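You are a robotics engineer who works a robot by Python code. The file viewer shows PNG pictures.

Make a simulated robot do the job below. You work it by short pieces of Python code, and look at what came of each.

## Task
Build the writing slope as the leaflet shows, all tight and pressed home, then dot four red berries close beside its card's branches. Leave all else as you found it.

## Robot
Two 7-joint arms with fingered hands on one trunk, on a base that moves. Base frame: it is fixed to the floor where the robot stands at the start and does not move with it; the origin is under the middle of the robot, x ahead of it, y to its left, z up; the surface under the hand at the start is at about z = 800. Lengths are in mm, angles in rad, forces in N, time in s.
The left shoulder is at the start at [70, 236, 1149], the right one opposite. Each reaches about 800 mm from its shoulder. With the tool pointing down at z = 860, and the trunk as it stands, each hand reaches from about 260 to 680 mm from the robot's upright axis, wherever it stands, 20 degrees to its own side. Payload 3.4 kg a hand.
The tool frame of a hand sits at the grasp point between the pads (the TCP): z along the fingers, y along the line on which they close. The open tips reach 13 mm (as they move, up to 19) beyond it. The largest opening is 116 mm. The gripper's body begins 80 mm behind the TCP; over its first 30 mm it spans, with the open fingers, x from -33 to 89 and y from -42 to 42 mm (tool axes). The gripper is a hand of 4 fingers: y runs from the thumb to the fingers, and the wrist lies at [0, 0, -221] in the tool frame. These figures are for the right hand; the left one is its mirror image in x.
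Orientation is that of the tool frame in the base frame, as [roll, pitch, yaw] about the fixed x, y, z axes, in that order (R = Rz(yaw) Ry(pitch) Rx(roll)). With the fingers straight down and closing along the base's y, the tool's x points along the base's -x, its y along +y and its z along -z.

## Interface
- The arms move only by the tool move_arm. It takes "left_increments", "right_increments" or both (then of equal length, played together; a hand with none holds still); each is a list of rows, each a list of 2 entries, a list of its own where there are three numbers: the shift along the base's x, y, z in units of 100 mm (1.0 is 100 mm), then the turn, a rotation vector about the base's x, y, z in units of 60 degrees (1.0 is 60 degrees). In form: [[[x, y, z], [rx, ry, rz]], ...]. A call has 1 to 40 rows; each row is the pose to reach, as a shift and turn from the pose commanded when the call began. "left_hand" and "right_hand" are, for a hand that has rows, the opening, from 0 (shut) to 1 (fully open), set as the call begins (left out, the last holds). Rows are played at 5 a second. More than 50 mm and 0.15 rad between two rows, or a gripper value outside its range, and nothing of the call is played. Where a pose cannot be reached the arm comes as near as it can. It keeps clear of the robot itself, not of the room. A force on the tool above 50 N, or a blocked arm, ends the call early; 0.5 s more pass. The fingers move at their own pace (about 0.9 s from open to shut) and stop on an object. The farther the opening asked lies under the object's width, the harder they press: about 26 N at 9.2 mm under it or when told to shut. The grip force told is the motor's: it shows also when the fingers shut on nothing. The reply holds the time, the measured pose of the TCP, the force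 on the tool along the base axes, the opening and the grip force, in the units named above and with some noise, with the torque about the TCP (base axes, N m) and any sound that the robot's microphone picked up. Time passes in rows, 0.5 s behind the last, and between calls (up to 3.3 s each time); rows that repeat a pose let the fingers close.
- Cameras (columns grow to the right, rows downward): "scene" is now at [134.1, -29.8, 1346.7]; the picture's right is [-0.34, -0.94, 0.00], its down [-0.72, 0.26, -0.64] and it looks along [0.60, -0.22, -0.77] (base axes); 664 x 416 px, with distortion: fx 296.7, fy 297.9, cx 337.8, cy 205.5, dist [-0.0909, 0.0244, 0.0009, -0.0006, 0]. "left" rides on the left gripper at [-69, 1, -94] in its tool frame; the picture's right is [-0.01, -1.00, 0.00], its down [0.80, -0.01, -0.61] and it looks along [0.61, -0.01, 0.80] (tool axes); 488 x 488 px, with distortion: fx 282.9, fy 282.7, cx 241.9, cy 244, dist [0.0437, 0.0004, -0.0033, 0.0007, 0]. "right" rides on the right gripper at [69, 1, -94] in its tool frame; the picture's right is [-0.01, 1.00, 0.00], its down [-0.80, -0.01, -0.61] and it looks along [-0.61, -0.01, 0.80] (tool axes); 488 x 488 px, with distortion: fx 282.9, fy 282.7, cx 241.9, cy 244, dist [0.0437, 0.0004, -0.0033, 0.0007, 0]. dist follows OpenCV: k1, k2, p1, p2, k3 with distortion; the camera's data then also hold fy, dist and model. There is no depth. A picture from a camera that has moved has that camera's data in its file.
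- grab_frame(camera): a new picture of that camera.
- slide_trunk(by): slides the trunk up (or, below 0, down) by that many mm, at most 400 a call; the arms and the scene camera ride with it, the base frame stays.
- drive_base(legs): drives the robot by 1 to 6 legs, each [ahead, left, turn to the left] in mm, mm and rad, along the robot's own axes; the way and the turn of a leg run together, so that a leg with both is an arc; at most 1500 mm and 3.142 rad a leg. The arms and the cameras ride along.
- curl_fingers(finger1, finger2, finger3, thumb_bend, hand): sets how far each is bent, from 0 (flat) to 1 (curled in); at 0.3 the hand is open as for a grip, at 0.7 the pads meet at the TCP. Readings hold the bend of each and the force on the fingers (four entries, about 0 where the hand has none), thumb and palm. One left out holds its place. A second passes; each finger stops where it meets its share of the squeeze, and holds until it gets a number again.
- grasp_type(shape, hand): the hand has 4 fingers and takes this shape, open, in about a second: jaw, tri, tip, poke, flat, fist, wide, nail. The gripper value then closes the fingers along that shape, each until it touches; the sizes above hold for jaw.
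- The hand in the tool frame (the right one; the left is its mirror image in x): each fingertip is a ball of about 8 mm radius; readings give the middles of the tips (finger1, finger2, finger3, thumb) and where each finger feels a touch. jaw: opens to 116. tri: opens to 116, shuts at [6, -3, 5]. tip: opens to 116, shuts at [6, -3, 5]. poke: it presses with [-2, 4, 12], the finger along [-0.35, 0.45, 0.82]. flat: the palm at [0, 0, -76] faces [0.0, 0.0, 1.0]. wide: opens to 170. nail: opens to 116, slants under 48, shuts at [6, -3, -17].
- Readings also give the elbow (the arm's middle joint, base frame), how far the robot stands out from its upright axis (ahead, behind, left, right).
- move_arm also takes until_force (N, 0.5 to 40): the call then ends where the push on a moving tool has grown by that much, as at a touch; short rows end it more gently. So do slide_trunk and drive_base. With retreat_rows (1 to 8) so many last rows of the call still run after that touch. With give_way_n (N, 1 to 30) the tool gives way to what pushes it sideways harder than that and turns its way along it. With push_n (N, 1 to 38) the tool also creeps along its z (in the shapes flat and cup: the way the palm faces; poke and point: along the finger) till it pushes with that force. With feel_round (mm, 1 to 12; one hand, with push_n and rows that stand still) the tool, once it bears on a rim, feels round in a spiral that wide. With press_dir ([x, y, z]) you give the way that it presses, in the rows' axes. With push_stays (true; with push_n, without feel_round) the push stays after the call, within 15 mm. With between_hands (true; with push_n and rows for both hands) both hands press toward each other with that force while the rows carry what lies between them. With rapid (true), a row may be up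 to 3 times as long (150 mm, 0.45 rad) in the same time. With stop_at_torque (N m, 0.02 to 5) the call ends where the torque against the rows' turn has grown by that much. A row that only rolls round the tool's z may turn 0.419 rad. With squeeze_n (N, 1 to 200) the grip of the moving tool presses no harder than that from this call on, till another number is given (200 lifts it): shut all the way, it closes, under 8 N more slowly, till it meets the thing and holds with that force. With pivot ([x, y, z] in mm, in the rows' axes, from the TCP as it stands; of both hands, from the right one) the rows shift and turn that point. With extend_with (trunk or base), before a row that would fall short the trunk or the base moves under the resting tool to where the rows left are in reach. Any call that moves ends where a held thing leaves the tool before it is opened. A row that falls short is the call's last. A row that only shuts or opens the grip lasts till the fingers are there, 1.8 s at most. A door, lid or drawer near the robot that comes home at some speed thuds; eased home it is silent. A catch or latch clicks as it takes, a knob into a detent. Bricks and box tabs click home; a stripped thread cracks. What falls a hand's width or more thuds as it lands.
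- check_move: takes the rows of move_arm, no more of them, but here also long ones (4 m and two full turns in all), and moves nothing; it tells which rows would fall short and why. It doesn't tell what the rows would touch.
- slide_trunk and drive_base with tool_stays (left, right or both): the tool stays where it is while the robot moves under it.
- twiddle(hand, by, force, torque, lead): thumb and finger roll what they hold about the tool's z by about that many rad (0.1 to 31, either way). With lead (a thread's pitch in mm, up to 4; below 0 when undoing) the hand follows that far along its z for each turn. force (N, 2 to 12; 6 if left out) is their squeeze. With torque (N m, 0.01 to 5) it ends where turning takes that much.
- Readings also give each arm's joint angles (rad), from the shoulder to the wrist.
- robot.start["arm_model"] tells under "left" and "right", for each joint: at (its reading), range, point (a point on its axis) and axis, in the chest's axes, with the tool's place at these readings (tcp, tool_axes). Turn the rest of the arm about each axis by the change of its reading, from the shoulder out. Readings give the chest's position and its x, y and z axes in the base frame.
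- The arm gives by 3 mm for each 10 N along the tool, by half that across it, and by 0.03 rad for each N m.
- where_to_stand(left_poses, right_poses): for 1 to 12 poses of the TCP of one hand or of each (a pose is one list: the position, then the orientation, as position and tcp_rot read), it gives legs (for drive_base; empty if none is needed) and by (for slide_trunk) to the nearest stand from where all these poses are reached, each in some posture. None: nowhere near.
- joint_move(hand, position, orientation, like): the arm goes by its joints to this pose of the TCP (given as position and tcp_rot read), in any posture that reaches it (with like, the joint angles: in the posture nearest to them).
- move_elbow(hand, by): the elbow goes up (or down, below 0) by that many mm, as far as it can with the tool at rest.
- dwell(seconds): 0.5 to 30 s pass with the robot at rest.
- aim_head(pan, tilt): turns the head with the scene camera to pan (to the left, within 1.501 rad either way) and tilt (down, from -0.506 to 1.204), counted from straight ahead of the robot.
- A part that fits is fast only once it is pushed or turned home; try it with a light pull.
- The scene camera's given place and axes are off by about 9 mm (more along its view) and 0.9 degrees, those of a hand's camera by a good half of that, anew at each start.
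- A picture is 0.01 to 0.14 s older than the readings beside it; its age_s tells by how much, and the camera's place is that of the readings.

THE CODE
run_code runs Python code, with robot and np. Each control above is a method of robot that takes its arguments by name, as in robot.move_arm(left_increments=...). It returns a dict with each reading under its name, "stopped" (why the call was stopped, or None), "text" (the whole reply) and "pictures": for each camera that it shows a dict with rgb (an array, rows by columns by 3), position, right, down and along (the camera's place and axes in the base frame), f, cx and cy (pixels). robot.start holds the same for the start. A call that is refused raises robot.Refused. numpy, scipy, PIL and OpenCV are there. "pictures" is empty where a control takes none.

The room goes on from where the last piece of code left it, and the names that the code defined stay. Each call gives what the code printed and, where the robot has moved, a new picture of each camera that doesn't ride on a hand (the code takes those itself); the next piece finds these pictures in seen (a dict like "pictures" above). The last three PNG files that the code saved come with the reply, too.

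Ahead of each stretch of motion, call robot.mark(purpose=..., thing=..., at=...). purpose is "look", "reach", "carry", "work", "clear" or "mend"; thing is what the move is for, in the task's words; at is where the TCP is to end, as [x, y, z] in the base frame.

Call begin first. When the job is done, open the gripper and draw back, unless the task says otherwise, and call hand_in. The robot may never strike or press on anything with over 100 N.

Request:
begin()

```text
The code runs in /workdir/runs/start0.
time: 0.0
left_position: [481.3, 132.0, 963.6]
left_tcp_rot: [3.14, -0.002, -3.14]
left_wrist_force: [-0.1, -0.6, 0.4]
left_moment: [0.02, 0.01, 0.03]
left_opening: 115.9
left_grip_force: 0.0
left_shape: jaw
left_bend: [0.3, 0.3, 0.3, 0.3]
left_finger forces: [0.1, 0.0, 0.0, 0.0, 0.0, 0.1]
left_fingertips: [[-19.0, 66.5, 5.0], [19.3, 65.7, 4.5], [19.3, -66.4, 5.1], [-18.6, -65.3, 4.7]]
left_joint angles: [1.365, 0.613, -1.203, 1.707, -1.71, 1.836, -0.525]
left_elbow: [305.3, 371.2, 1109.8]
right_position: [407.6, -243.7, 1003.6]
right_tcp_rot: [3.14, 0.0, 3.141]
right_wrist_force: [0.0, 0.5, 0.2]
right_moment: [0.03, -0.01, -0.01]
right_opening: 116.0
right_grip_force: 0.1
right_shape: jaw
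right_bend: [0.3, 0.3, 0.3, 0.3]
right_finger forces: [0.0, 0.1, 0.0, 0.1, 0.0, 0.0]
right_fingertips: [[18.7, 66.4, 5.3], [-18.9, 66.0, 4.7], [-19.2, -66.3, 5.8], [19.2, -65.5, 4.6]]
right_joint angles: [1.134, 1.002, -0.817, 2.077, -1.599, 2.011, 2.552]
right_elbow: [229.3, -457.2, 1100.5]
trunk travel left (down, up): [-656.0, 284.0]
robot x, y, heading: [2.3, -0.2, 0.0]
stands out: [577.0, 263.0, 443.0, 531.0]
chest position: [2.5, -1.4, 1147.8]
chest axes: [[1.0, 0.0, -0.0028], [0.0, 1.0, 0.0005], [0.0028, -0.0005, 1.0]]
head pan, tilt: [-0.349, 0.869]
at 0 s; pictures: scene
```

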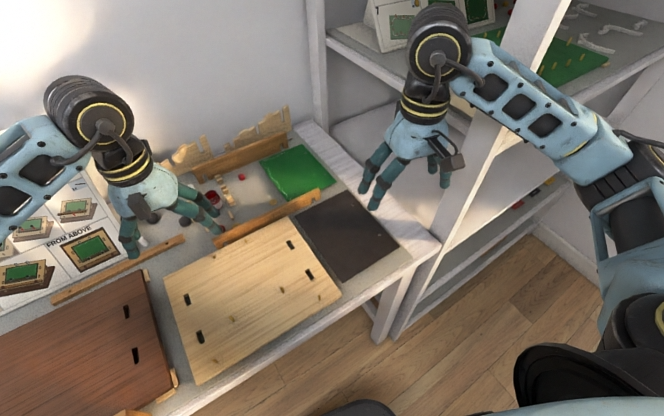

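```python
from PIL import Image
import cv2, json
print(robot.start.keys())
def save(p,name,scale=2):
    im=Image.fromarray(p['rgb'].astype('uint8'))
    im=im.resize((int(im.width*scale),int(im.height*scale)),Image.LANCZOS)
    im.save(name)
for c in ['scene','left','right']:
    r=robot.grab_frame(camera=c)
    p=r['pictures'][c]
    print(c,{k:v for k,v in p.items() if k!='rgb'})
    save(p,c+'.png')
print(robot.start['arm_model'])
print([m for m in dir(robot) if not m.startswith('_')])
```

```text
dict_keys(['stopped', 'text', 'time', 'left_position', 'left_tcp_rot', 'left_wrist_force', 'left_moment', 'left_opening', 'left_grip_force', 'left_shape', 'left_bend', 'left_finger forces', 'left_fingertips', 'left_joint angles', 'left_elbow', 'right_position', 'right_tcp_rot', 'right_wrist_force', 'right_moment', 'right_opening', 'right_grip_force', 'right_shape', 'right_bend', 'right_finger forces', 'right_fingertips', 'right_joint angles', 'right_elbow', 'trunk travel left (down, up)', 'robot x, y, heading', 'stands out', 'chest position', 'chest axes', 'head pan, tilt', 'pictures', 'arm_model'])
scene {'position': array([ 134.1,  -29.8, 1346.7]), 'right': array([-3.419e-01, -9.397e-01,  5.000e-04]), 'down': array([-0.7194,  0.2614, -0.6436]), 'along': array([ 0.6047, -0.2204, -0.7654]), 'f': 296.7, 'cx': 337.8, 'cy': 205.5, 'fy': 297.9, 'dist': array([-0.0909,  0.0244,  0.0009, -0.0006,  0.    ]), 'model': 'radial', 'age_s': 0.047}
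left {'position': array([ 549.9,  131.6, 1057.1]), 'right': array([ 9.3e-03, -1.0e+00, -8.0e-04]), 'down': array([-0.7946, -0.0079,  0.6071]), 'along': array([-0.6071, -0.005 , -0.7946]), 'f': 282.9, 'cx': 241.9, 'cy': 244.0, 'fy': 282.7, 'dist': array([ 0.0437,  0.0004, -0.0033,  0.0007,  0.    ]), 'model': 'radial', 'age_s': 0.024}
right {'position': array([ 339. , -241.5, 1096.4]), 'right': array([ 9.3e-03,  1.0e+00, -3.0e-04]), 'down': array([ 0.7951, -0.0072,  0.6064]), 'along': array([ 0.6063, -0.0058, -0.7952]), 'f': 282.9, 'cx': 241.9, 'cy': 244.0, 'fy': 282.7, 'dist': array([ 0.0437,  0.0004, -0.0033,  0.0007,  0.    ]), 'model': 'radial', 'age_s': 0.019}
{'left': {'at': [1.36432, 0.61209, -1.20253, 1.70728, -1.71077, 1.83609, -0.52569], 'range': [[-1.15192, 2.96706], [-0.40143, 2.56563], [-2.56563, 2.56563], [0.03491, 2.51327], [-2.86234, 2.86234], [-2.00713, 2.00713], [-3.00197, 3.00197]], 'point': [[66.8, 169.7, 0.2], [66.8, 236.6, 0.2], [132.5, 283.8, -13.4], [303.1, 371.9, -38.2], [375.1, 304.2, -16.2], [474.9, 131.9, 38.5], [475.1, 131.9, -16.5]], 'axis': [[0.0, -1.0, 0.0005], [0.2022, 0.0005, 0.9793], [-0.8016, -0.5745, 0.1658], [0.0139, -0.2951, -0.9554], [-0.4832, 0.8345, -0.2648], [0.8649, 0.502, 0.0037], [-0.0045, 0.0005, 1.0]], 'slides': [False, False, False, False, False, False, False], 'tcp': [475.9, 131.8, -183.0], 'tool_axes': [[-1.0, -0.0001, -0.0045], [-0.0001, 1.0, -0.0005], [0.0045, -0.0005, -1.0]]}, 'right': {'at': [1.13516, 1.00252, -0.81681, 2.07747, -1.59837, 2.00992, 2.55219], 'range': [[-1.15192, 2.96706], [-0.40143, 2.56563], [-2.56563, 2.56563], [0.03491, 2.51327], [-2.86234, 2.86234], [-2.00713, 2.00713], [-3.00197, 3.00197]], 'point': [[66.8, -168.6, 0.4], [66.8, -235.5, 0.4], [106.8, -304.7, -18.1], [224.6, -454.8, -50.8], [297.3,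 -397.4, -9.9], [400.8, -242.2, 78.3], [401.1, -242.2, 23.3]], 'axis': [[0.0, -1.0, 0.0005], [-0.4195, -0.0004, -0.9078], [0.4886, -0.8429, -0.2254], [-0.218, -0.3681, 0.9039], [0.5016, 0.7522, 0.4273], [-0.8308, 0.5565, -0.0044], [0.005, -0.0004, -1.0]], 'slides': [False, False, False, False, False, False, False], 'tcp': [402.0, -242.3, -143.2], 'tool_axes': [[-1.0, 0.0007, -0.005], [0.0007, 1.0, -0.0004], [0.005, -0.0004, -1.0]]}}
['Refused', 'start']
at 0 s; pictures: scene.png, left.png, right.png
```

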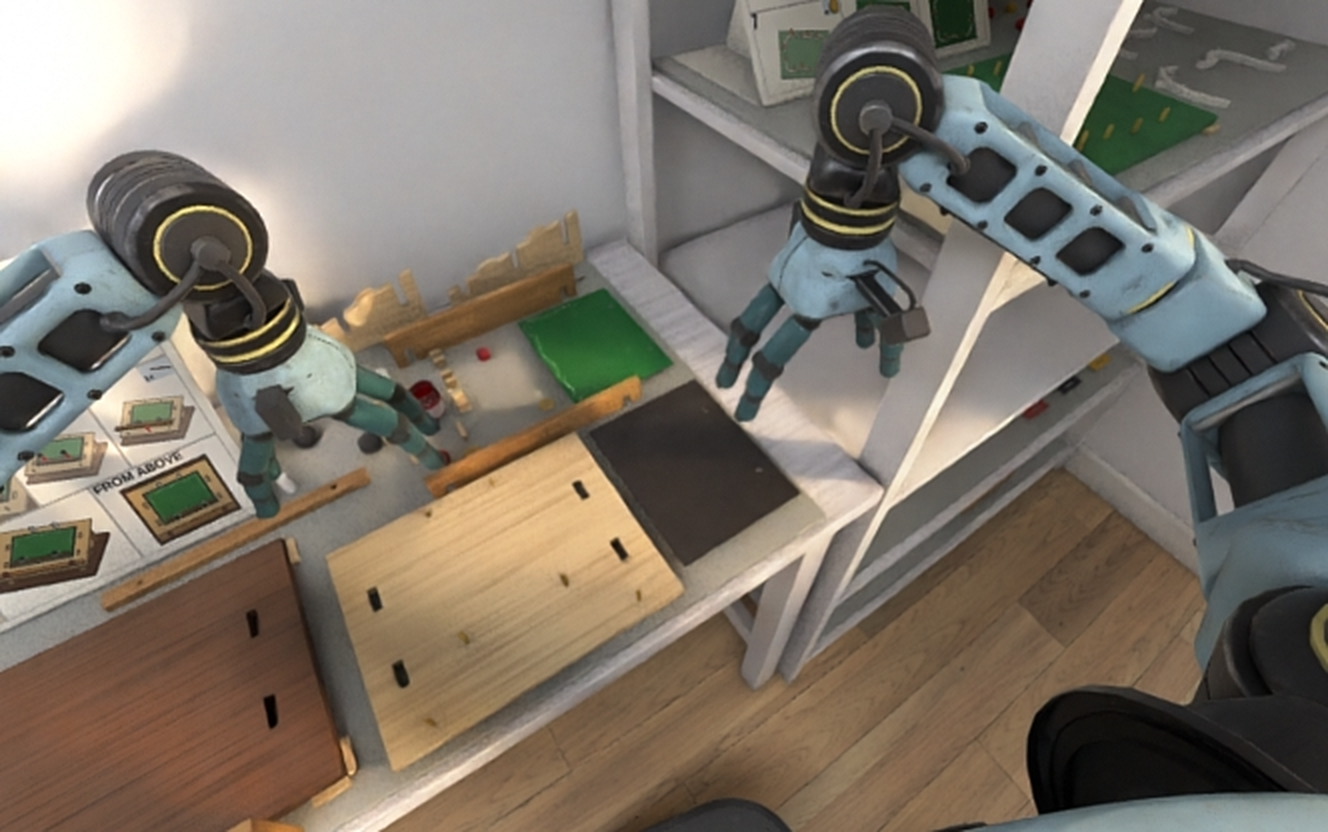

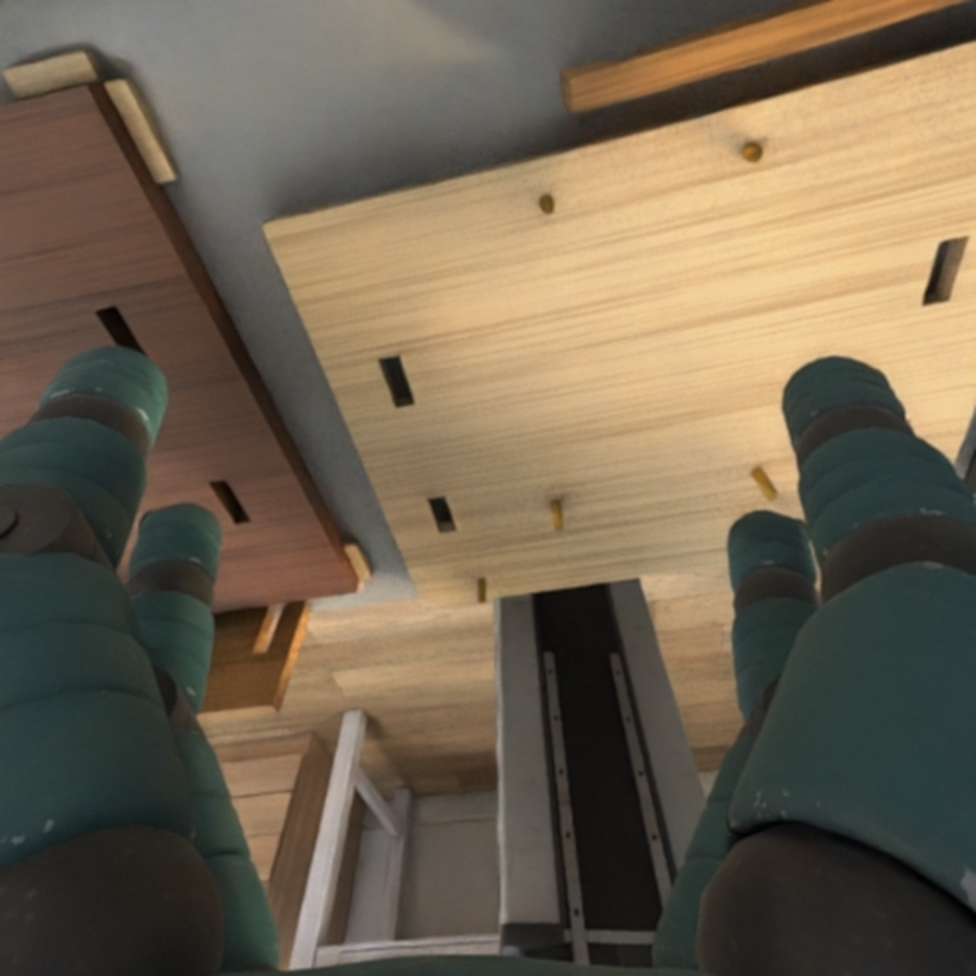

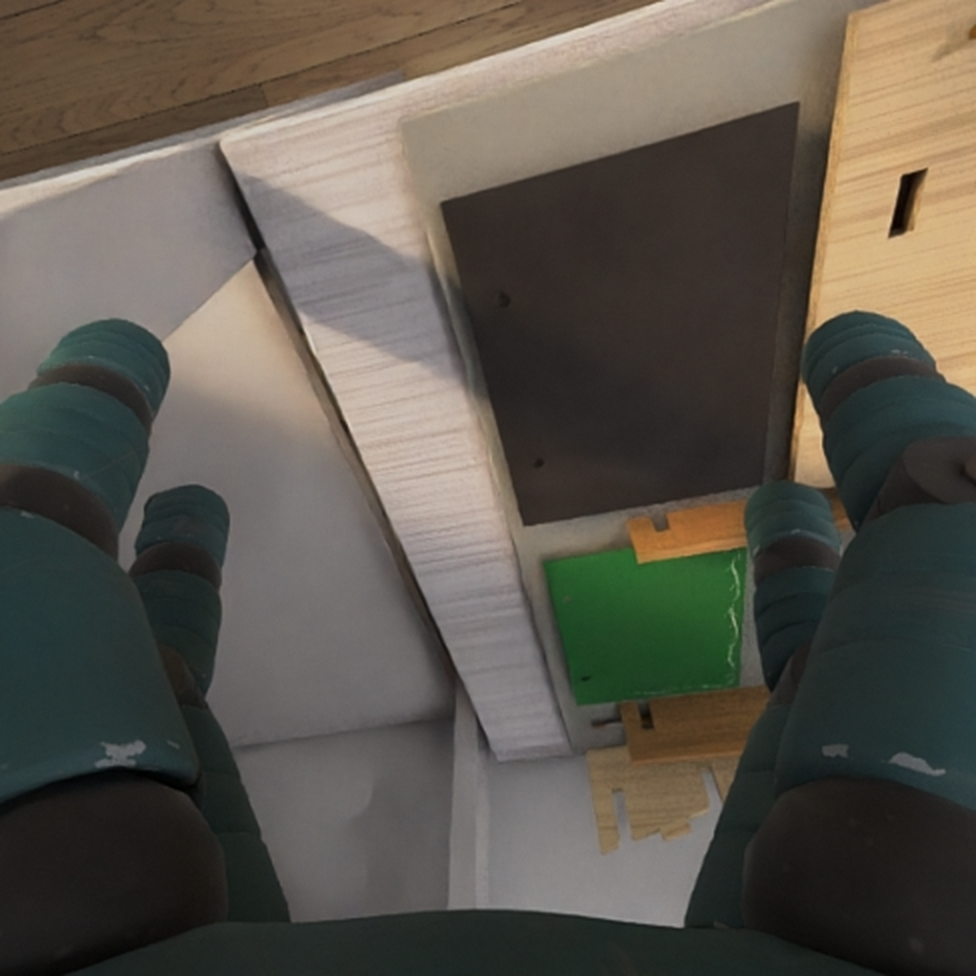

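```python
P0={c:robot.grab_frame(camera=c)['pictures'][c] for c in ['scene','left','right']}
robot.mark(purpose="look",thing="leaflet",at=[481,132,964])
r=robot.aim_head(pan=0.55,tilt=0.8)
print(r['text'])
p=robot.grab_frame(camera='scene')['pictures']['scene']
P1=p
print({k:v for k,v in p.items() if k!='rgb'})
save(p,'s1.png',2)
```

```text
time: 1.6
left_position: [481.3, 132.0, 963.5]
left_tcp_rot: [3.139, -0.002, -3.14]
left_wrist_force: [0.3, 0.0, 0.0]
left_moment: [-0.03, 0.03, -0.04]
left_opening: 115.9
left_grip_force: 0.1
left_shape: jaw
left_bend: [0.3, 0.3, 0.3, 0.3]
left_finger forces: [0.0, 0.1, 0.0, 0.0, 0.1, 0.1]
left_fingertips: [[-19.0, 66.5, 5.0], [19.3, 65.7, 4.5], [19.3, -66.4, 5.1], [-18.6, -65.3, 4.7]]
left_joint angles: [1.365, 0.611, -1.203, 1.707, -1.71, 1.836, -0.525]
left_elbow: [305.3, 371.2, 1109.8]
right_position: [407.8, -243.6, 1003.4]
right_tcp_rot: [3.139, -0.001, 3.141]
right_wrist_force: [-0.4, 0.0, -1.0]
right_moment: [-0.02, 0.0, -0.01]
right_opening: 116.0
right_grip_force: 0.0
right_shape: jaw
right_bend: [0.3, 0.3, 0.3, 0.3]
right_finger forces: [0.0, 0.1, 0.1, 0.1, 0.0, 0.0]
right_fingertips: [[18.7, 66.4, 5.3], [-18.9, 66.0, 4.7], [-19.2, -66.3, 5.8], [19.2, -65.5, 4.6]]
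right_joint angles: [1.134, 1.002, -0.817, 2.077, -1.599, 2.011, 2.552]
right_elbow: [229.3, -457.2, 1100.5]
trunk travel left (down, up): [-656.0, 284.0]
robot x, y, heading: [2.3, -0.2, 0.0]
stands out: [577.0, 263.0, 443.0, 531.0]
chest position: [2.6, -1.4, 1147.8]
chest axes: [[1.0, 0.0, -0.0028], [0.0, 1.0, 0.0005], [0.0028, -0.0005, 1.0]]
head pan, tilt: [0.55, 0.799]
{'position': array([ 130.2,   46.2, 1352.9]), 'right': array([ 0.5223, -0.8528, -0.0019]), 'down': array([-0.6131, -0.3739, -0.6959]), 'along': array([ 0.5928,  0.3646, -0.7181]), 'f': 296.7, 'cx': 337.8, 'cy': 205.5, 'fy': 297.9, 'dist': array([-0.0909,  0.0244,  0.0009, -0.0006,  0.    ]), 'model': 'radial', 'age_s': 0.047}
at 2 s; pictures: scene, s1.png
```

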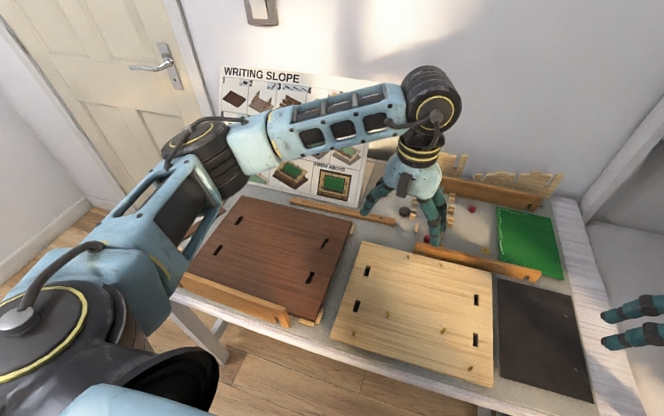

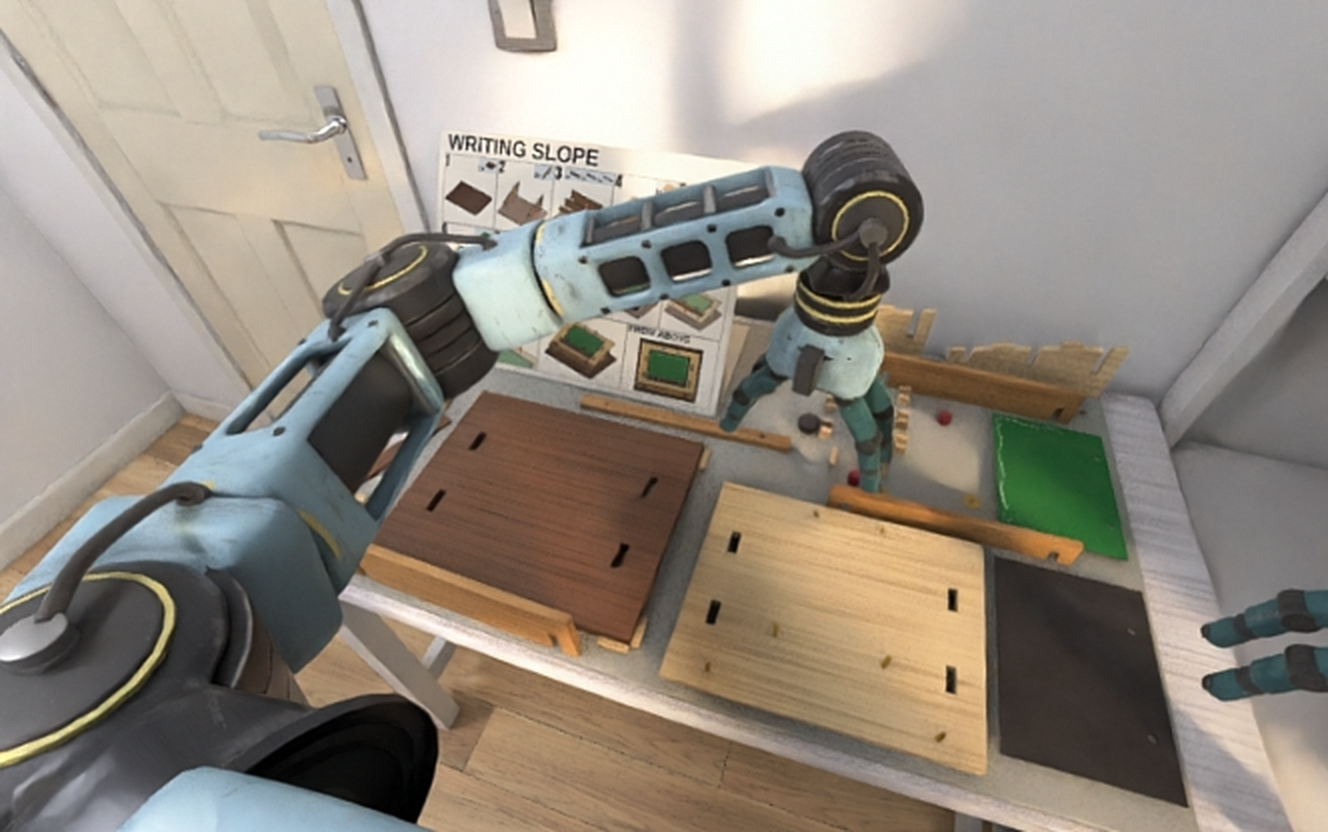

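```python
from scipy.spatial.transform import Rotation as Rot
def Kmat(p): return np.array([[p['f'],0,p['cx']],[0,p.get('fy',p['f']),p['cy']],[0,0,1.]])
def Rcam(p):
    R=np.array([p['right'],p['down'],p['along']],float).T
    u,s,vt=np.linalg.svd(R); return u@vt
def ray(p,uv):
    uv=np.array(uv,float).reshape(-1,1,2)
    n=cv2.undistortPointsIter(uv,Kmat(p),np.array(p['dist'],float),None,None,(cv2.TERM_CRITERIA_COUNT|cv2.TERM_CRITERIA_EPS,50,1e-9)).reshape(-1,2)
    d=np.c_[n,np.ones(len(n))]@Rcam(p).T
    return d/np.linalg.norm(d,axis=1,keepdims=True)
def bp(p,uv,z):
    d=ray(p,uv); o=np.array(p['position'],float)
    t=(z-o[2])/d[:,2]
    return np.squeeze(o+d*t[:,None])
def proj(p,X):
    X=np.array(X,float).reshape(-1,3)
    c=(X-np.array(p['position']))@Rcam(p)
    uv,_=cv2.projectPoints(c,np.zeros(3),np.zeros(3),Kmat(p),np.array(p['dist'],float))
    return np.squeeze(uv.reshape(-1,2))
def tri(obs):
    A=np.zeros((3,3));b=np.zeros(3);L=[]
    for p,uv in obs:
        d=ray(p,uv)[0];o=np.array(p['position'],float)
        M=np.eye(3)-np.outer(d,d);A+=M;b+=M@o;L.append((M,o))
    X=np.linalg.solve(A,b)
    return X,[round(float(np.linalg.norm(M@(X-o))),1) for M,o in L]
def ortho(p,x0,x1,y0,y1,z,s=2.0):
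    # picture with +x up, +y left
    H=int((x1-x0)*s);W=int((y1-y0)*s)
    xs=x1-(np.arange(H)+.5)/s; ys=y1-(np.arange(W)+.5)/s
    X,Y=np.meshgrid(xs,ys,indexing='ij')
    P=np.stack([X,Y,np.full_like(X,z)],-1).reshape(-1,3)
    c=(P-np.array(p['position']))@Rcam(p)
    x=c[:,0]/c[:,2];y=c[:,1]/c[:,2];k1,k2,p1,p2,k3=p['dist'];r2=x*x+y*y
    f=1+k1*r2+k2*r2*r2
    u=(x*f+2*p1*x*y+p2*(r2+2*x*x))*p['f']+p['cx'];v=(y*f+p1*(r2+2*y*y)+2*p2*x*y)*p['fy']+p['cy']
    bad=(c[:,2]<=0)|(r2>3.5);u[bad]=-10;v[bad]=-10
    return cv2.remap(p['rgb'].astype('uint8'),u.reshape(H,W).astype('float32'),v.reshape(H,W).astype('float32'),cv2.INTER_CUBIC)
def grid(im,x0,x1,y0,y1,s,step=50):
    im=np.ascontiguousarray(im)
    for x in range(int(np.ceil(x0/step))*step,int(x1)+1,step):
        r=int((x1-x)*s);cv2.line(im,(0,r),(12,r),(255,0,0),1);cv2.putText(im,str(x),(14,r+4),0,0.4,(255,0,0),1)
        for y in range(int(np.ceil(y0/step))*step,int(y1)+1,step):
            cv2.circle(im,(int((y1-y)*s),r),1,(0,0,255),-1)
    for y in range(int(np.ceil(y0/step))*step,int(y1)+1,step):
        c=int((y1-y)*s);cv2.line(im,(c,0),(c,12),(255,0,0),1);cv2.putText(im,str(y),(c-12,24),0,0.4,(255,0,0),1)
    return im
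im=ortho(P1,150,800,-350,800,800,1.2)
Image.fromarray(grid(im,150,800,-350,800,1.2)).save('o1.png')
im=ortho(P0['scene'],150,800,-350,800,800,1.2)
Image.fromarray(grid(im,150,800,-350,800,1.2)).save('o0.png')
print(tri([(P0['scene'],(187.5,299.5)),(P1,(367,271)),(P0['left'],(198,190))]))
print(tri([(P0['scene'],(200.5,336.5)),(P1,(356.5,306)),(P0['left'],(221,257))]))
print(tri([(P0['scene'],(290.5,244.5)),(P1,(476,300)),(P0['left'],(473,135))]))
print(tri([(P0['scene'],(309.5,274.5)),(P1,(475.5,339.5)),(P0['right'],(454,101))]))
print(tri([(P0['scene'],(126,311.5)),(P1,(325,243))]))
```

```text
(array([433.85461568, 165.84875532, 823.82152474]), [6.1, 4.5, 4.5])
(array([356.19853154, 147.41115847, 824.52935232]), [6.2, 4.4, 5.1])
(array([482.18485247, -47.92398215, 827.81139397]), [4.6, 4.8, 2.1])
(array([398.80274296, -66.31824459, 835.60374287]), [3.1, 8.3, 5.6])
(array([452.8403592 , 280.49451089, 815.52220619]), [5.3, 5.3])
at 2 s; pictures: o1.png, o0.png
```

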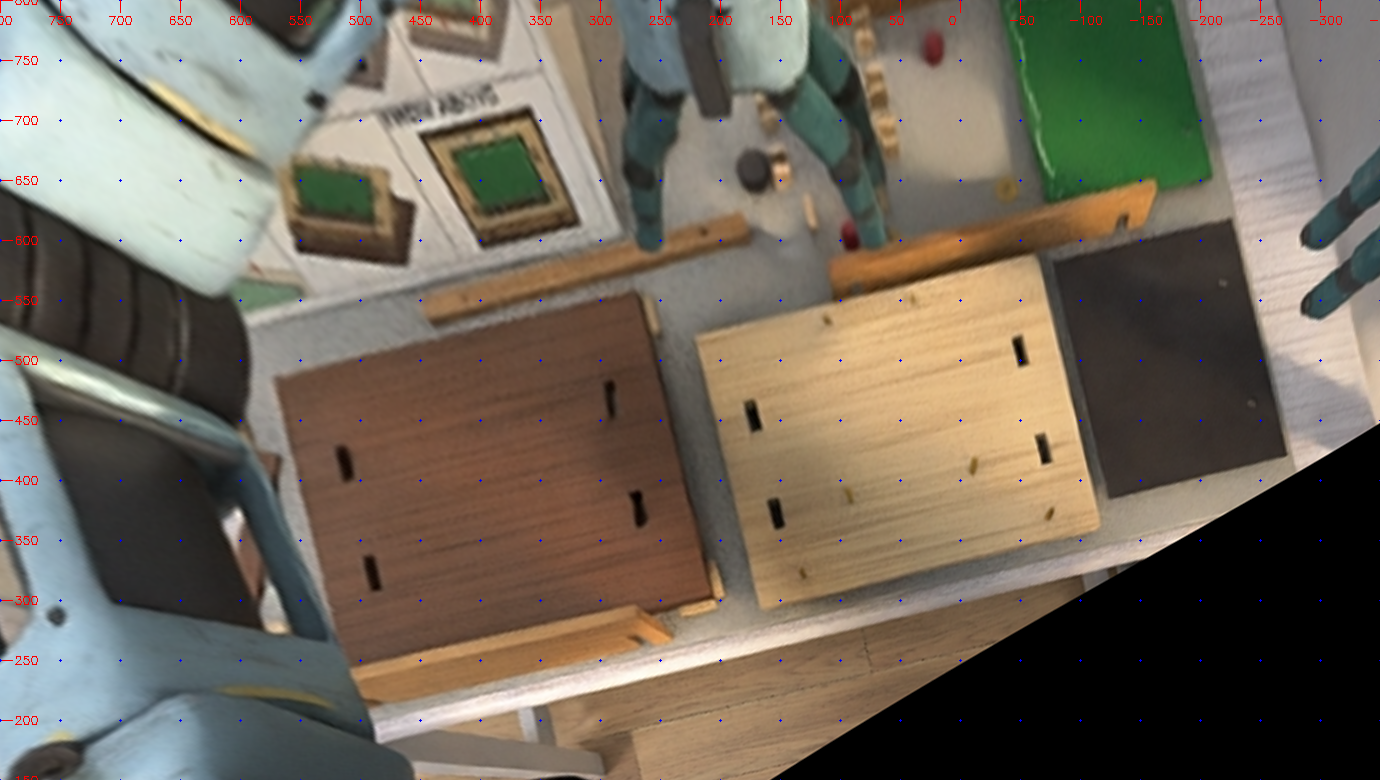

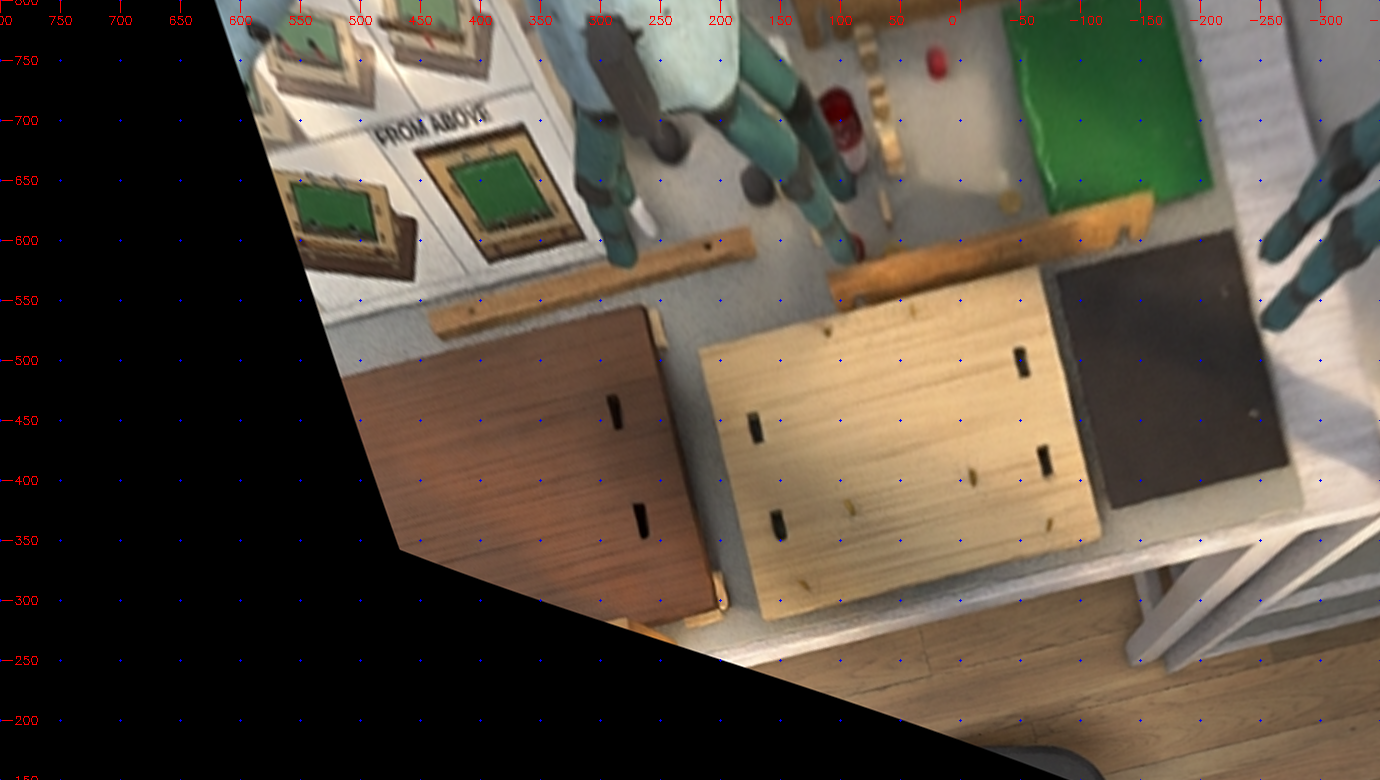

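```python
def crop(p,box,name,s=5):
    im=Image.fromarray(p['rgb'].astype('uint8')).crop(box)
    im=im.resize((int(im.width*s),int(im.height*s)),Image.BICUBIC); im.save(name)
crop(P1,(200,50,400,220),'c1.png',6)
crop(P1,(340,130,600,300),'c2.png',5)
crop(P0['scene'],(100,90,360,270),'c3.png',5)
a=bp(P0['scene'],(0,315),800);b=bp(P1,(359,209),800);print(a,b)
u=(b-a)/np.linalg.norm(b-a);print(u,np.arctan2(u[0],-u[1]))
n=np.array([-u[1],u[0],0])
for th in [50,55,60,65,70,75,80]:
    t=np.radians(th);v=n*np.cos(t)+np.array([0,0,np.sin(t)]);N=np.cross(u,v)
    out=[]
    for uv in [(222,66),(220.5,110),(367,148),(359,209)]:
        d=ray(P1,uv)[0];o=P1['position'];X=o+d*((b-o)@N/(d@N));out.append((round((X-b)@u),round((X-b)@v)))
    print(th,out)
```

```text
[530.51068751 530.47264673 800.        ] [604.30793744 273.9660805  800.        ]
[ 0.27648603 -0.96101794  0.        ] 0.2801356626905365
50 [(-450, 321), (-435, 199), (-7, 155), (0, 0)]
55 [(-431, 314), (-423, 198), (-6, 155), (0, 0)]
60 [(-412, 309), (-411, 197), (-4, 155), (0, 0)]
65 [(-394, 307), (-399, 199), (-2, 157), (0, 0)]
70 [(-375, 308), (-387, 202), (0, 160), (0, 0)]
75 [(-357, 310), (-374, 206), (1, 165), (0, 0)]
80 [(-338, 315), (-361, 213), (3, 171), (0, 0)]
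at 2 s; pictures: c1.png, c2.png, c3.png
```

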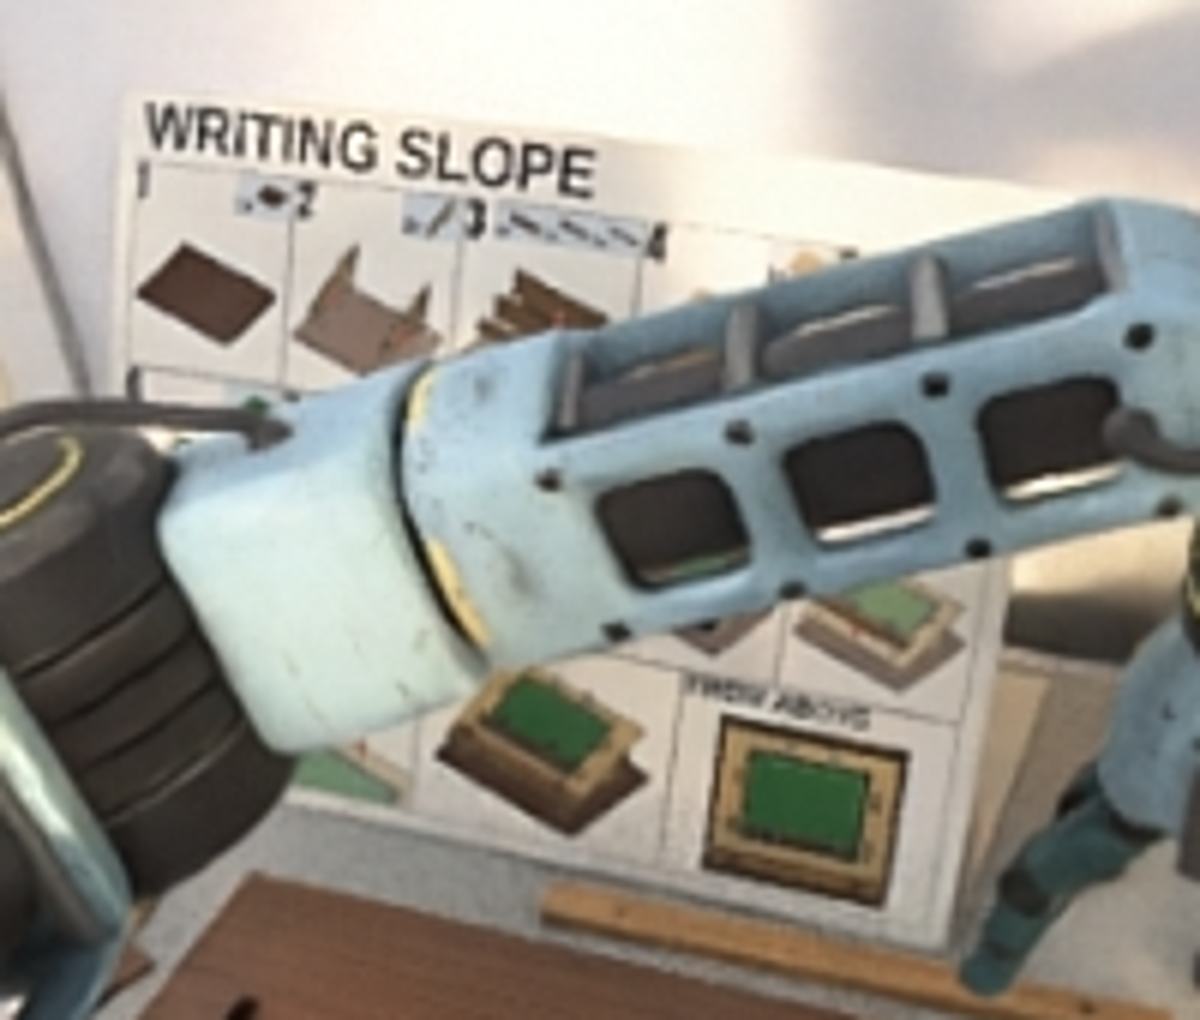

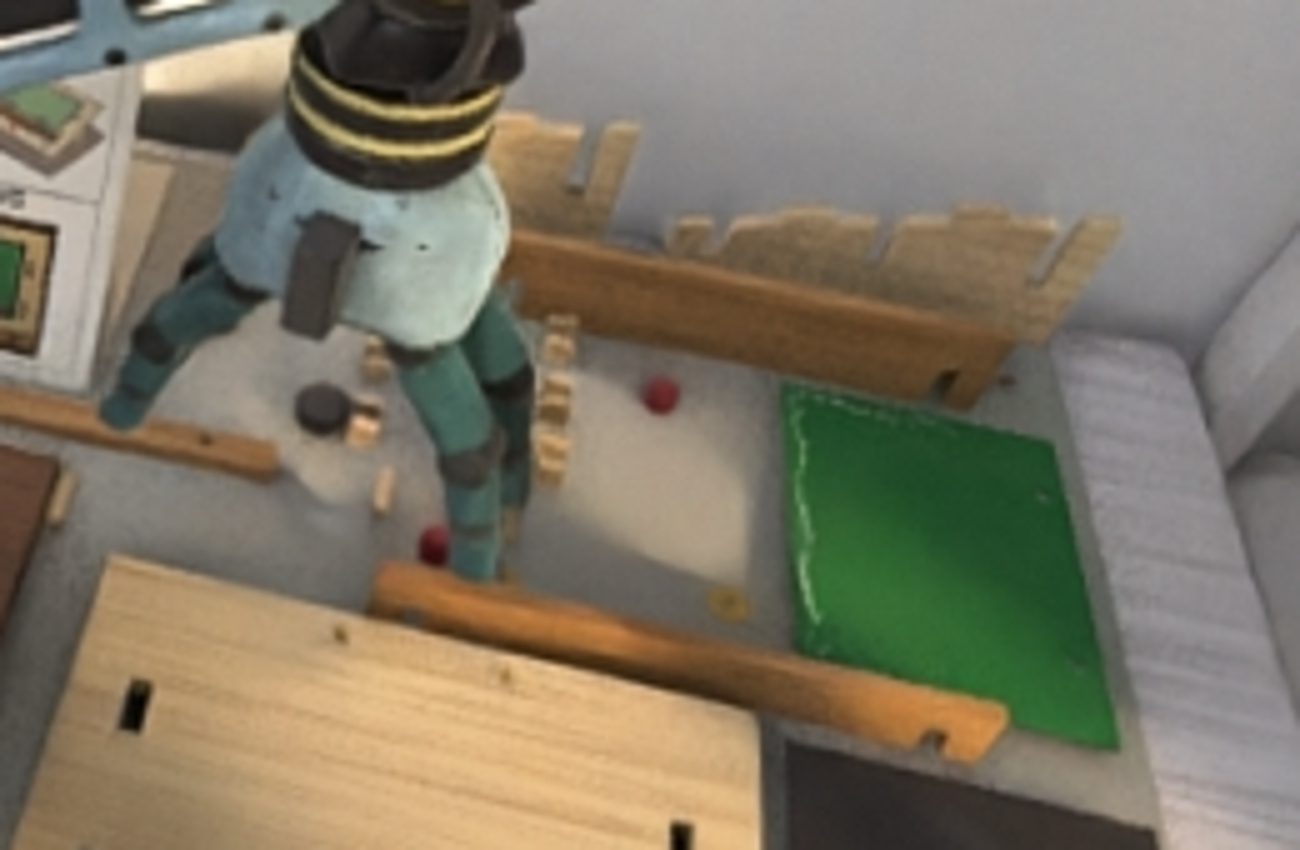

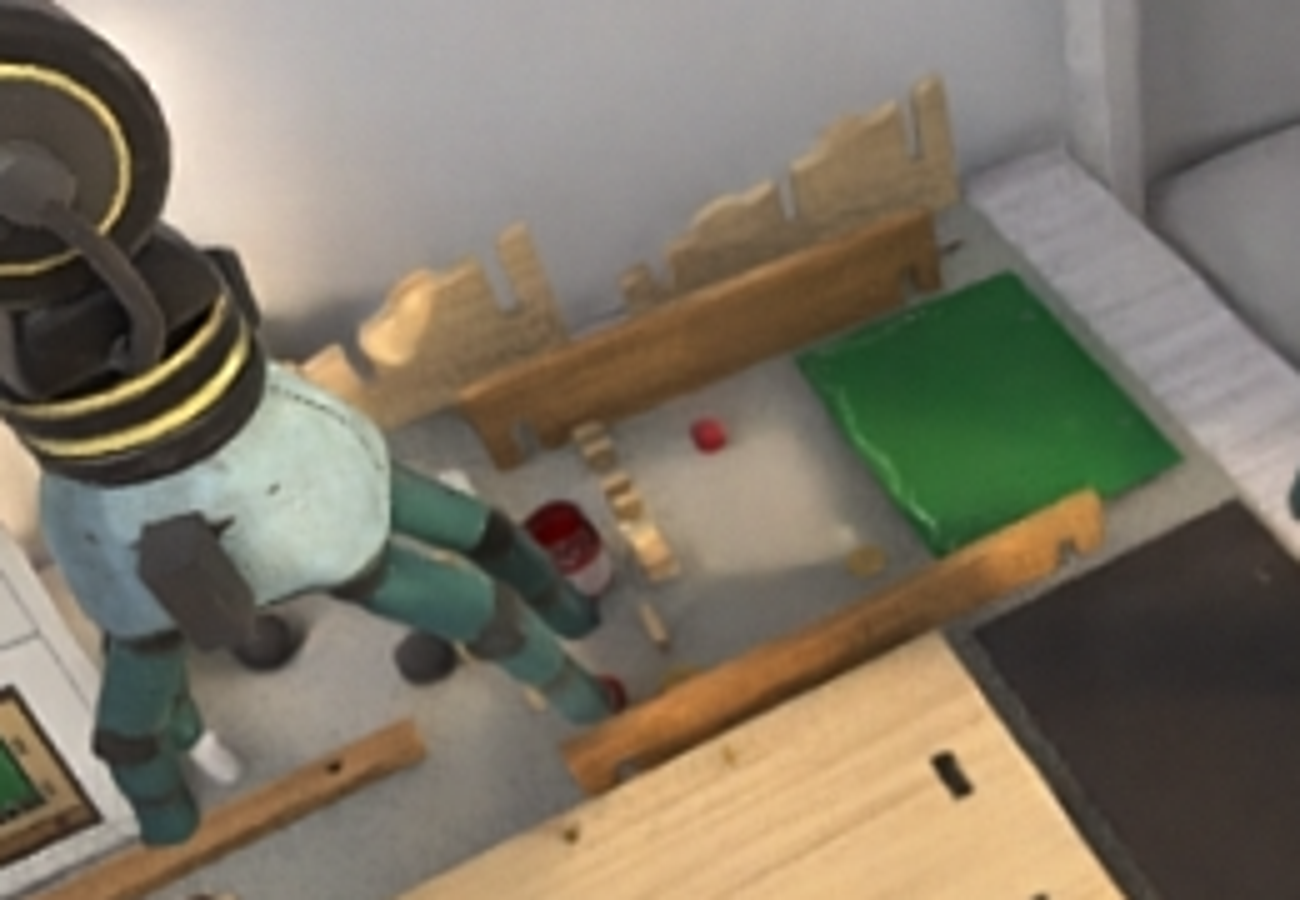

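```python
S=dict(r)
def upd(r):
    for k,v in r.items():
        if k!='pictures': S[k]=v
    return r
def pose(h):
    return np.array(S[h+'_position'],float),Rot.from_euler('xyz',S[h+'_tcp_rot']).as_matrix()
def rv(R): return Rot.from_matrix(R).as_rotvec()
def RV(v): return Rot.from_rotvec(v).as_matrix()
def eul(R): return Rot.from_matrix(R).as_euler('xyz')
def dense(p0,R0,wps,smooth=0):
    P=[p0];Q=[R0]
    for p,R in wps:
        p=np.array(p,float);a=P[-1];Ra=Q[-1]
        if R is None:R=Ra
        w=rv(R@Ra.T);n=max(2,int(max(np.linalg.norm(p-a)/2,np.linalg.norm(w)/0.006)))
        for i in range(1,n+1):
            P.append(a+(p-a)*i/n);Q.append(RV(w*i/n)@Ra)
    P=np.array(P)
    if smooth>0:
        k=int(smooth/2);ext=np.r_[2*P[0]-P[min(k,len(P)-1):0:-1],P,2*P[-1]-P[-2:-min(k,len(P)-1)-2:-1]]
        kk=min(k,len(P)-1);ker=np.ones(2*kk+1)/(2*kk+1)
        P=np.stack([np.convolve(ext[:,i],ker,'valid') for i in range(3)],1)
    return P,Q
def mkrows(p0,R0,wps,v=40,w=0.13,smooth=0,n=None,ease=True):
    P,Q=dense(p0,R0,wps,smooth)
    c=[0]
    for i in range(1,len(P)):
        c.append(c[-1]+max(np.linalg.norm(P[i]-P[i-1])/v,np.linalg.norm(rv(Q[i]@Q[i-1].T))/w,1e-9))
    c=np.array(c);T=c[-1]
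    if n is None: n=max(1,int(np.ceil(T+(1 if ease and T>2 else 0))))
    if ease and n>=4:
        st=np.ones(n);st[0]=.55;st[-1]=.45;t=np.cumsum(st)/st.sum()*T
    else: t=np.arange(1,n+1)/n*T
    rows=[]
    for tt in t:
        j=min(max(np.searchsorted(c,tt),1),len(c)-1);f=(tt-c[j-1])/(c[j]-c[j-1])
        p=P[j-1]+(P[j]-P[j-1])*f;R=RV(rv(Q[j]@Q[j-1].T)*f)@Q[j-1]
        rows.append([list((p-p0)/100),list(rv(R@R0.T)/(np.pi/3))])
    return rows
def brief(r,hs=('left','right')):
    if r.get('stopped'): print('STOPPED:',r['stopped'])
    for h in hs:
        if h+'_position' in r:
            print(h,'p',r[h+'_position'],'rot',r[h+'_tcp_rot'],'F',r[h+'_wrist_force'],'M',r[h+'_moment'],'open',r[h+'_opening'],'grip',r[h+'_grip_force'],'\n   ff',r[h+'_finger forces'],'q',r[h+'_joint angles'],'elb',r[h+'_elbow'])
    known=('left_','right_','time:','trunk travel','robot x','stands out','chest ','head pan')
    for l in r['text'].split('\n'):
        if not l.startswith(known) or 'mean' in l or 'touch' in l: print('  >',l)
def go(h,wps,grip=None,v=40,w=0.13,smooth=0,hold=0,n=None,ease=True,quiet=False,**kw):
    p0,R0=pose(h);rows=mkrows(p0,R0,wps,v,w,smooth,n,ease);rows+= [rows[-1]]*hold
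    a={h+'_increments':rows}
    if grip is not None:a[h+'_hand']=grip
    r=upd(robot.move_arm(**a,**kw))
    if not quiet: brief(r,(h,))
    return r
def chk(h,wps,**kw):
    p0,R0=pose(h);rows=mkrows(p0,R0,wps,**kw)
    r=robot.check_move(**{h+'_increments':rows});print(len(rows),'rows:',r['text']);return r
def on(M):
    u,s,vt=np.linalg.svd(M);return u@vt
CT={'left':(np.array([-69,1,-94.]),on(np.array([[-.0093,-1,0],[.795,-.0075,-.6065],[.6065,-.0055,.795]]).T)),
    'right':(np.array([69,1,-94.]),on(np.array([[-.0093,1,0],[-.795,-.0075,-.6065],[-.6065,-.0055,.795]]).T))}
def campose(h,target,along,dist,down=(0,0,-1)):
    a=np.array(along,float);a/=np.linalg.norm(a);d=np.array(down,float);d=d-a*(d@a);d/=np.linalg.norm(d)
    Rc=np.array([np.cross(d,a),d,a]).T;R=Rc@CT[h][1].T
    return np.array(target)-a*dist-R@CT[h][0],R
PICS={}
def shot(c,name,s=2):
    p=robot.grab_frame(camera=c)['pictures'][c];PICS[name]=p;save(p,name+'.png',s);return p
TH=0.24
nT=np.array([np.cos(TH),np.sin(TH),0]);lT=np.array([-np.sin(TH),np.cos(TH),0]);ez=np.array([0,0,1.])
al=nT*np.cos(0.62)-ez*np.sin(0.62)
pl,Rl=campose('left',[619,496,937],al,250)
print(pl,eul(Rl))
chk('left',[(pl,Rl)])
```

```text
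[ 514.8337474   470.13137466 1016.26653224] [0.28533175 1.5377592  0.52539104]
14 rows: left hand would fall short: row 10, 11, 12, 13, 14 (row 10: joint 5 at its end (1 is at the shoulder); short by 11.0 mm and 0.052 rad; another posture of the arm reaches the last pose; with extend_with the robot looks for a place from which the rows are in reach)
left fingertips at the last pose, as now bent (base frame): [[502.0, 534.0, 1036.0], [504.0, 535.0, 998.0], [535.0, 407.0, 997.0], [534.0, 406.0, 1035.0]]
at 2 s; pictures: scene
```

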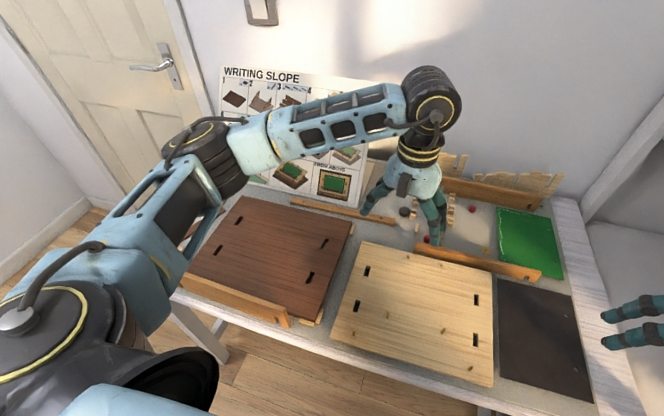

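```python
AM=robot.start['arm_model']
def chest(S_=None):
    S_=S_ or S
    return np.array(S_['chest position'],float),on(np.array(S_['chest axes'],float).T)
def fk(h,q,ch=None,full=False):
    m=AM[h];R=np.eye(3);t=np.zeros(3);pts=[];axs=[]
    for i in range(7):
        a=np.array(m['axis'][i]);a=a/np.linalg.norm(a);pt=np.array(m['point'][i])
        pts.append(R@pt+t);axs.append(R@a)
        Ri=RV(a*(q[i]-m['at'][i]));t=R@(pt-Ri@pt)+t;R=R@Ri
    p=R@np.array(m['tcp'])+t;Rt=R@on(np.array(m['tool_axes']).T)
    c,C=ch or chest()
    if full:return c+C@p,C@Rt,np.array(pts)@C.T+c,np.array(axs)@C.T
    return c+C@p,C@Rt
def ik(h,p,R,q0,ch=None,it=80,cen=0.0):
    q=np.array(q0,float);lo,hi=np.array(AM[h]['range']).T
    for _ in range(it):
        pp,RR,pts,ax=fk(h,q,ch,True)
        e=np.r_[(p-pp)/300,rv(R@RR.T)]
        J=np.r_[np.cross(ax,pp-pts).T/300,ax.T]
        Jp=J.T@np.linalg.inv(J@J.T+1e-3*np.eye(6))
        dq=Jp@e
        if cen:
            x=(q-(lo+hi)/2)/((hi-lo)/2);dq+=-(np.eye(7)-Jp@J)@(x**5)*cen
        dq*=min(1,0.3/np.abs(dq).max());q=np.clip(q+dq,lo,hi)
        if not cen and np.linalg.norm(e)<1e-4:break
    pp,RR,pts,ax=fk(h,q,ch,True)
    return q,np.linalg.norm(p-pp)+300*np.linalg.norm(rv(R@RR.T)),pts[3],float(np.minimum(q-lo,hi-q).min())
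print(fk('left',S['left_joint angles']),fk('right',S['right_joint angles']))
np.set_printoptions(precision=3,suppress=True,linewidth=160)
for dn in [(0,0,-1),(0,0,1),tuple(lT),tuple(-lT)]:
  for pit in [0.62,0.8]:
    al=nT*np.cos(pit)-ez*np.sin(pit)
    pl,Rl=campose('left',[619,496,937],al,250,dn)
    print(np.round(dn,1),pit,pl,'z',Rl[:,2],'ang',np.linalg.norm(rv(Rl@pose('left')[1].T)))
    print(ik('left',pl,Rl,S['left_joint angles'],cen=0.3,it=150))
    try: chk('left',[(pl,Rl)])
    except Exception as e: print(e)
```

```text
(array([477.8610539 , 129.9979762 , 963.67185506]), array([[-9.99998935e-01,  2.91173480e-04,  1.42983448e-03],
       [ 2.90743175e-04,  9.99999912e-01, -3.01146112e-04],
       [-1.42992204e-03, -3.00730077e-04, -9.99998932e-01]])) (array([ 404.05560154, -243.7723841 , 1002.90192794]), array([[-9.99999594e-01,  6.90353213e-04,  5.79029377e-04],
       [ 6.89838736e-04,  9.99999368e-01, -8.88246570e-04],
       [-5.79642214e-04, -8.87846772e-04, -9.99999438e-01]]))
[ 0  0 -1] 0.62 [ 514.834  470.131 1016.267] z [0.971 0.237 0.032] ang 1.6168042704123693
(array([ 1.263,  1.83 , -1.781,  2.449, -2.862,  0.985,  0.472]), np.float64(456.2366178749805), array([  26.363,  506.701, 1155.232]), 0.0)
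14 rows: left hand would fall short: row 10, 11, 12, 13, 14 (row 10: joint 5 at its end (1 is at the shoulder); short by 11.0 mm and 0.052 rad; another posture of the arm reaches the last pose; with extend_with the robot looks for a place from which the rows are in reach)
left fingertips at the last pose, as now bent (base frame): [[502.0, 534.0, 1036.0], [504.0, 535.0, 998.0], [535.0, 407.0, 997.0], [534.0, 406.0, 1035.0]]
[ 0  0 -1] 0.8 [ 530.302  473.917 1034.201] z [ 0.961  0.235 -0.148] ang 1.4392856310755986
(array([ 2.59 ,  2.134, -2.566,  2.174, -2.862,  0.602, -0.606]), np.float64(40.27634483733419), array([  20.171,  474.708, 1022.066]), 0.0)
13 rows: left hand would fall short: row 12, 13 (row 12: joint 3, 5 at its end (1 is at the shoulder); short by 18.0 mm and 0.087 rad; another posture of the arm reaches the last pose; with extend_with the robot looks for a place from which the rows are in reach)
left fingertips at the last pose, as now bent (base frame): [[521.0, 539.0, 1053.0], [516.0, 538.0, 1016.0], [547.0, 410.0, 1014.0], [552.0, 411.0, 1052.0]]
[0 0 1] 0.62 [ 512.231  470.249 1012.765] z [ 0.286  0.07  -0.956] ang 2.9146147000930513
(array([ 1.801,  1.361, -1.607,  1.595, -1.655,  1.491, -3.002]), np.float64(375.0423602244054), array([ 152.316,  496.748, 1166.19 ]), 0.0)
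24 rows: left hand would fall short: row 17, 18, 19, 20, 21, 22, 23, 24 (row 17: joint 7 at its end (1 is at the shoulder); short by 7.0 mm and 0.07 rad; another posture of the arm reaches the last pose; with extend_with the robot looks for a place from which the rows are in reach)
left fingertips at the last pose, as now bent (base frame): [[510.0, 402.0, 1002.0], [545.0, 410.0, 1013.0], [515.0, 538.0, 1014.0], [480.0, 530.0, 1003.0]]
[0 0 1] 0.8 [ 527.131  473.895 1031.204] z [ 0.115  0.028 -0.993] ang 2.9127161227518545
(array([ 1.843,  1.144, -1.625,  1.257, -1.565,  1.677, -3.002]), np.float64(412.21920625197953), array([ 203.787,  472.416, 1183.744]), 0.0)
24 rows: left hand would fall short: row 16, 17, 18, 19, 20, 21, 22, 23, 24 (row 16: joint 7 at its end (1 is at the shoulder); short by 4.0 mm and 0.035 rad; another posture of the arm reaches the last pose; with extend_with the robot looks for a place from which the rows are in reach)
left fingertips at the last pose, as now bent (base frame): [[523.0, 405.0, 1024.0], [560.0, 413.0, 1028.0], [530.0, 542.0, 1029.0], [493.0, 533.0, 1025.0]]
[-0.2  1.   0. ] 0.62 [ 513.837  468.05  1014.218] z [ 0.773 -0.435 -0.462] ang 1.9323674189834774
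(array([ 2.585,  1.918, -2.41 ,  1.68 , -1.11 ,  0.898, -3.002]), np.float64(176.9249207369099), array([  47.772,  498.832, 1072.727]), 0.0)
16 rows: left hand would fall short: row 14, 15, 16 (row 14: joint 7 at its end (1 is at the shoulder); short by 15.0 mm and 0.087 rad; another posture of the arm reaches the last pose; with extend_with the robot looks for a place from which the rows are in reach)
left fingertips at the last pose, as now bent (base frame): [[548.0, 457.0, 1073.0], [559.0, 491.0, 1060.0], [485.0, 474.0, 952.0], [474.0, 440.0, 965.0]]
[-0.2  1.   0. ] 0.8 [ 528.972  471.754 1032.447] z [ 0.682 -0.458 -0.57 ] ang 1.823110832856823
(array([ 1.765,  1.639, -1.718,  1.525, -0.861,  0.928, -3.002]), np.float64(159.19320407551737), array([  79.679,  509.985, 1145.591]), 0.0)
16 rows: left hand would fall short: row 14, 15, 16 (row 14: joint 7 at its end (1 is at the shoulder); short by 9.0 mm and 0.052 rad; another posture of the arm reaches the last pose; with extend_with the robot looks for a place from which the rows are in reach)
left fingertips at the last pose, as now bent (base frame): [[573.0, 463.0, 1084.0], [582.0, 496.0, 1068.0], [490.0, 475.0, 975.0], [481.0, 442.0, 992.0]]
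[ 0.2 -1.  -0. ] 0.62 [ 513.228  472.33  1014.814] z [ 0.484  0.743 -0.462] ang 2.3004324546754567
(array([ 1.653,  1.315, -1.761,  2.066, -2.677,  1.673,  1.328]), np.float64(0.1465179857840972), array([ 165.862,  492.699, 1150.416]), 0.1856031847575399)
19 rows: every row is in reach
left fingertips at the last pose, as now bent (base frame): [[464.0, 479.0, 966.0], [490.0, 454.0, 952.0], [565.0, 472.0, 1059.0], [540.0, 496.0, 1073.0]]
[ 0.2 -1.  -0. ] 0.8 [ 528.461  476.058 1032.958] z [ 0.394  0.721 -0.57 ] ang 2.205754841863725
(array([ 1.806,  1.226, -1.806,  1.91 , -2.453,  1.69 ,  1.135]), np.float64(0.09690886316413841), array([ 186.222,  483.238, 1169.017]), 0.31701717684515507)
18 rows: every row is in reach
left fingertips at the last pose, as now bent (base frame): [[472.0, 481.0, 993.0], [494.0, 456.0, 976.0], [587.0, 477.0, 1068.0], [564.0, 503.0, 1085.0]]
at 2 s; pictures: scene
```

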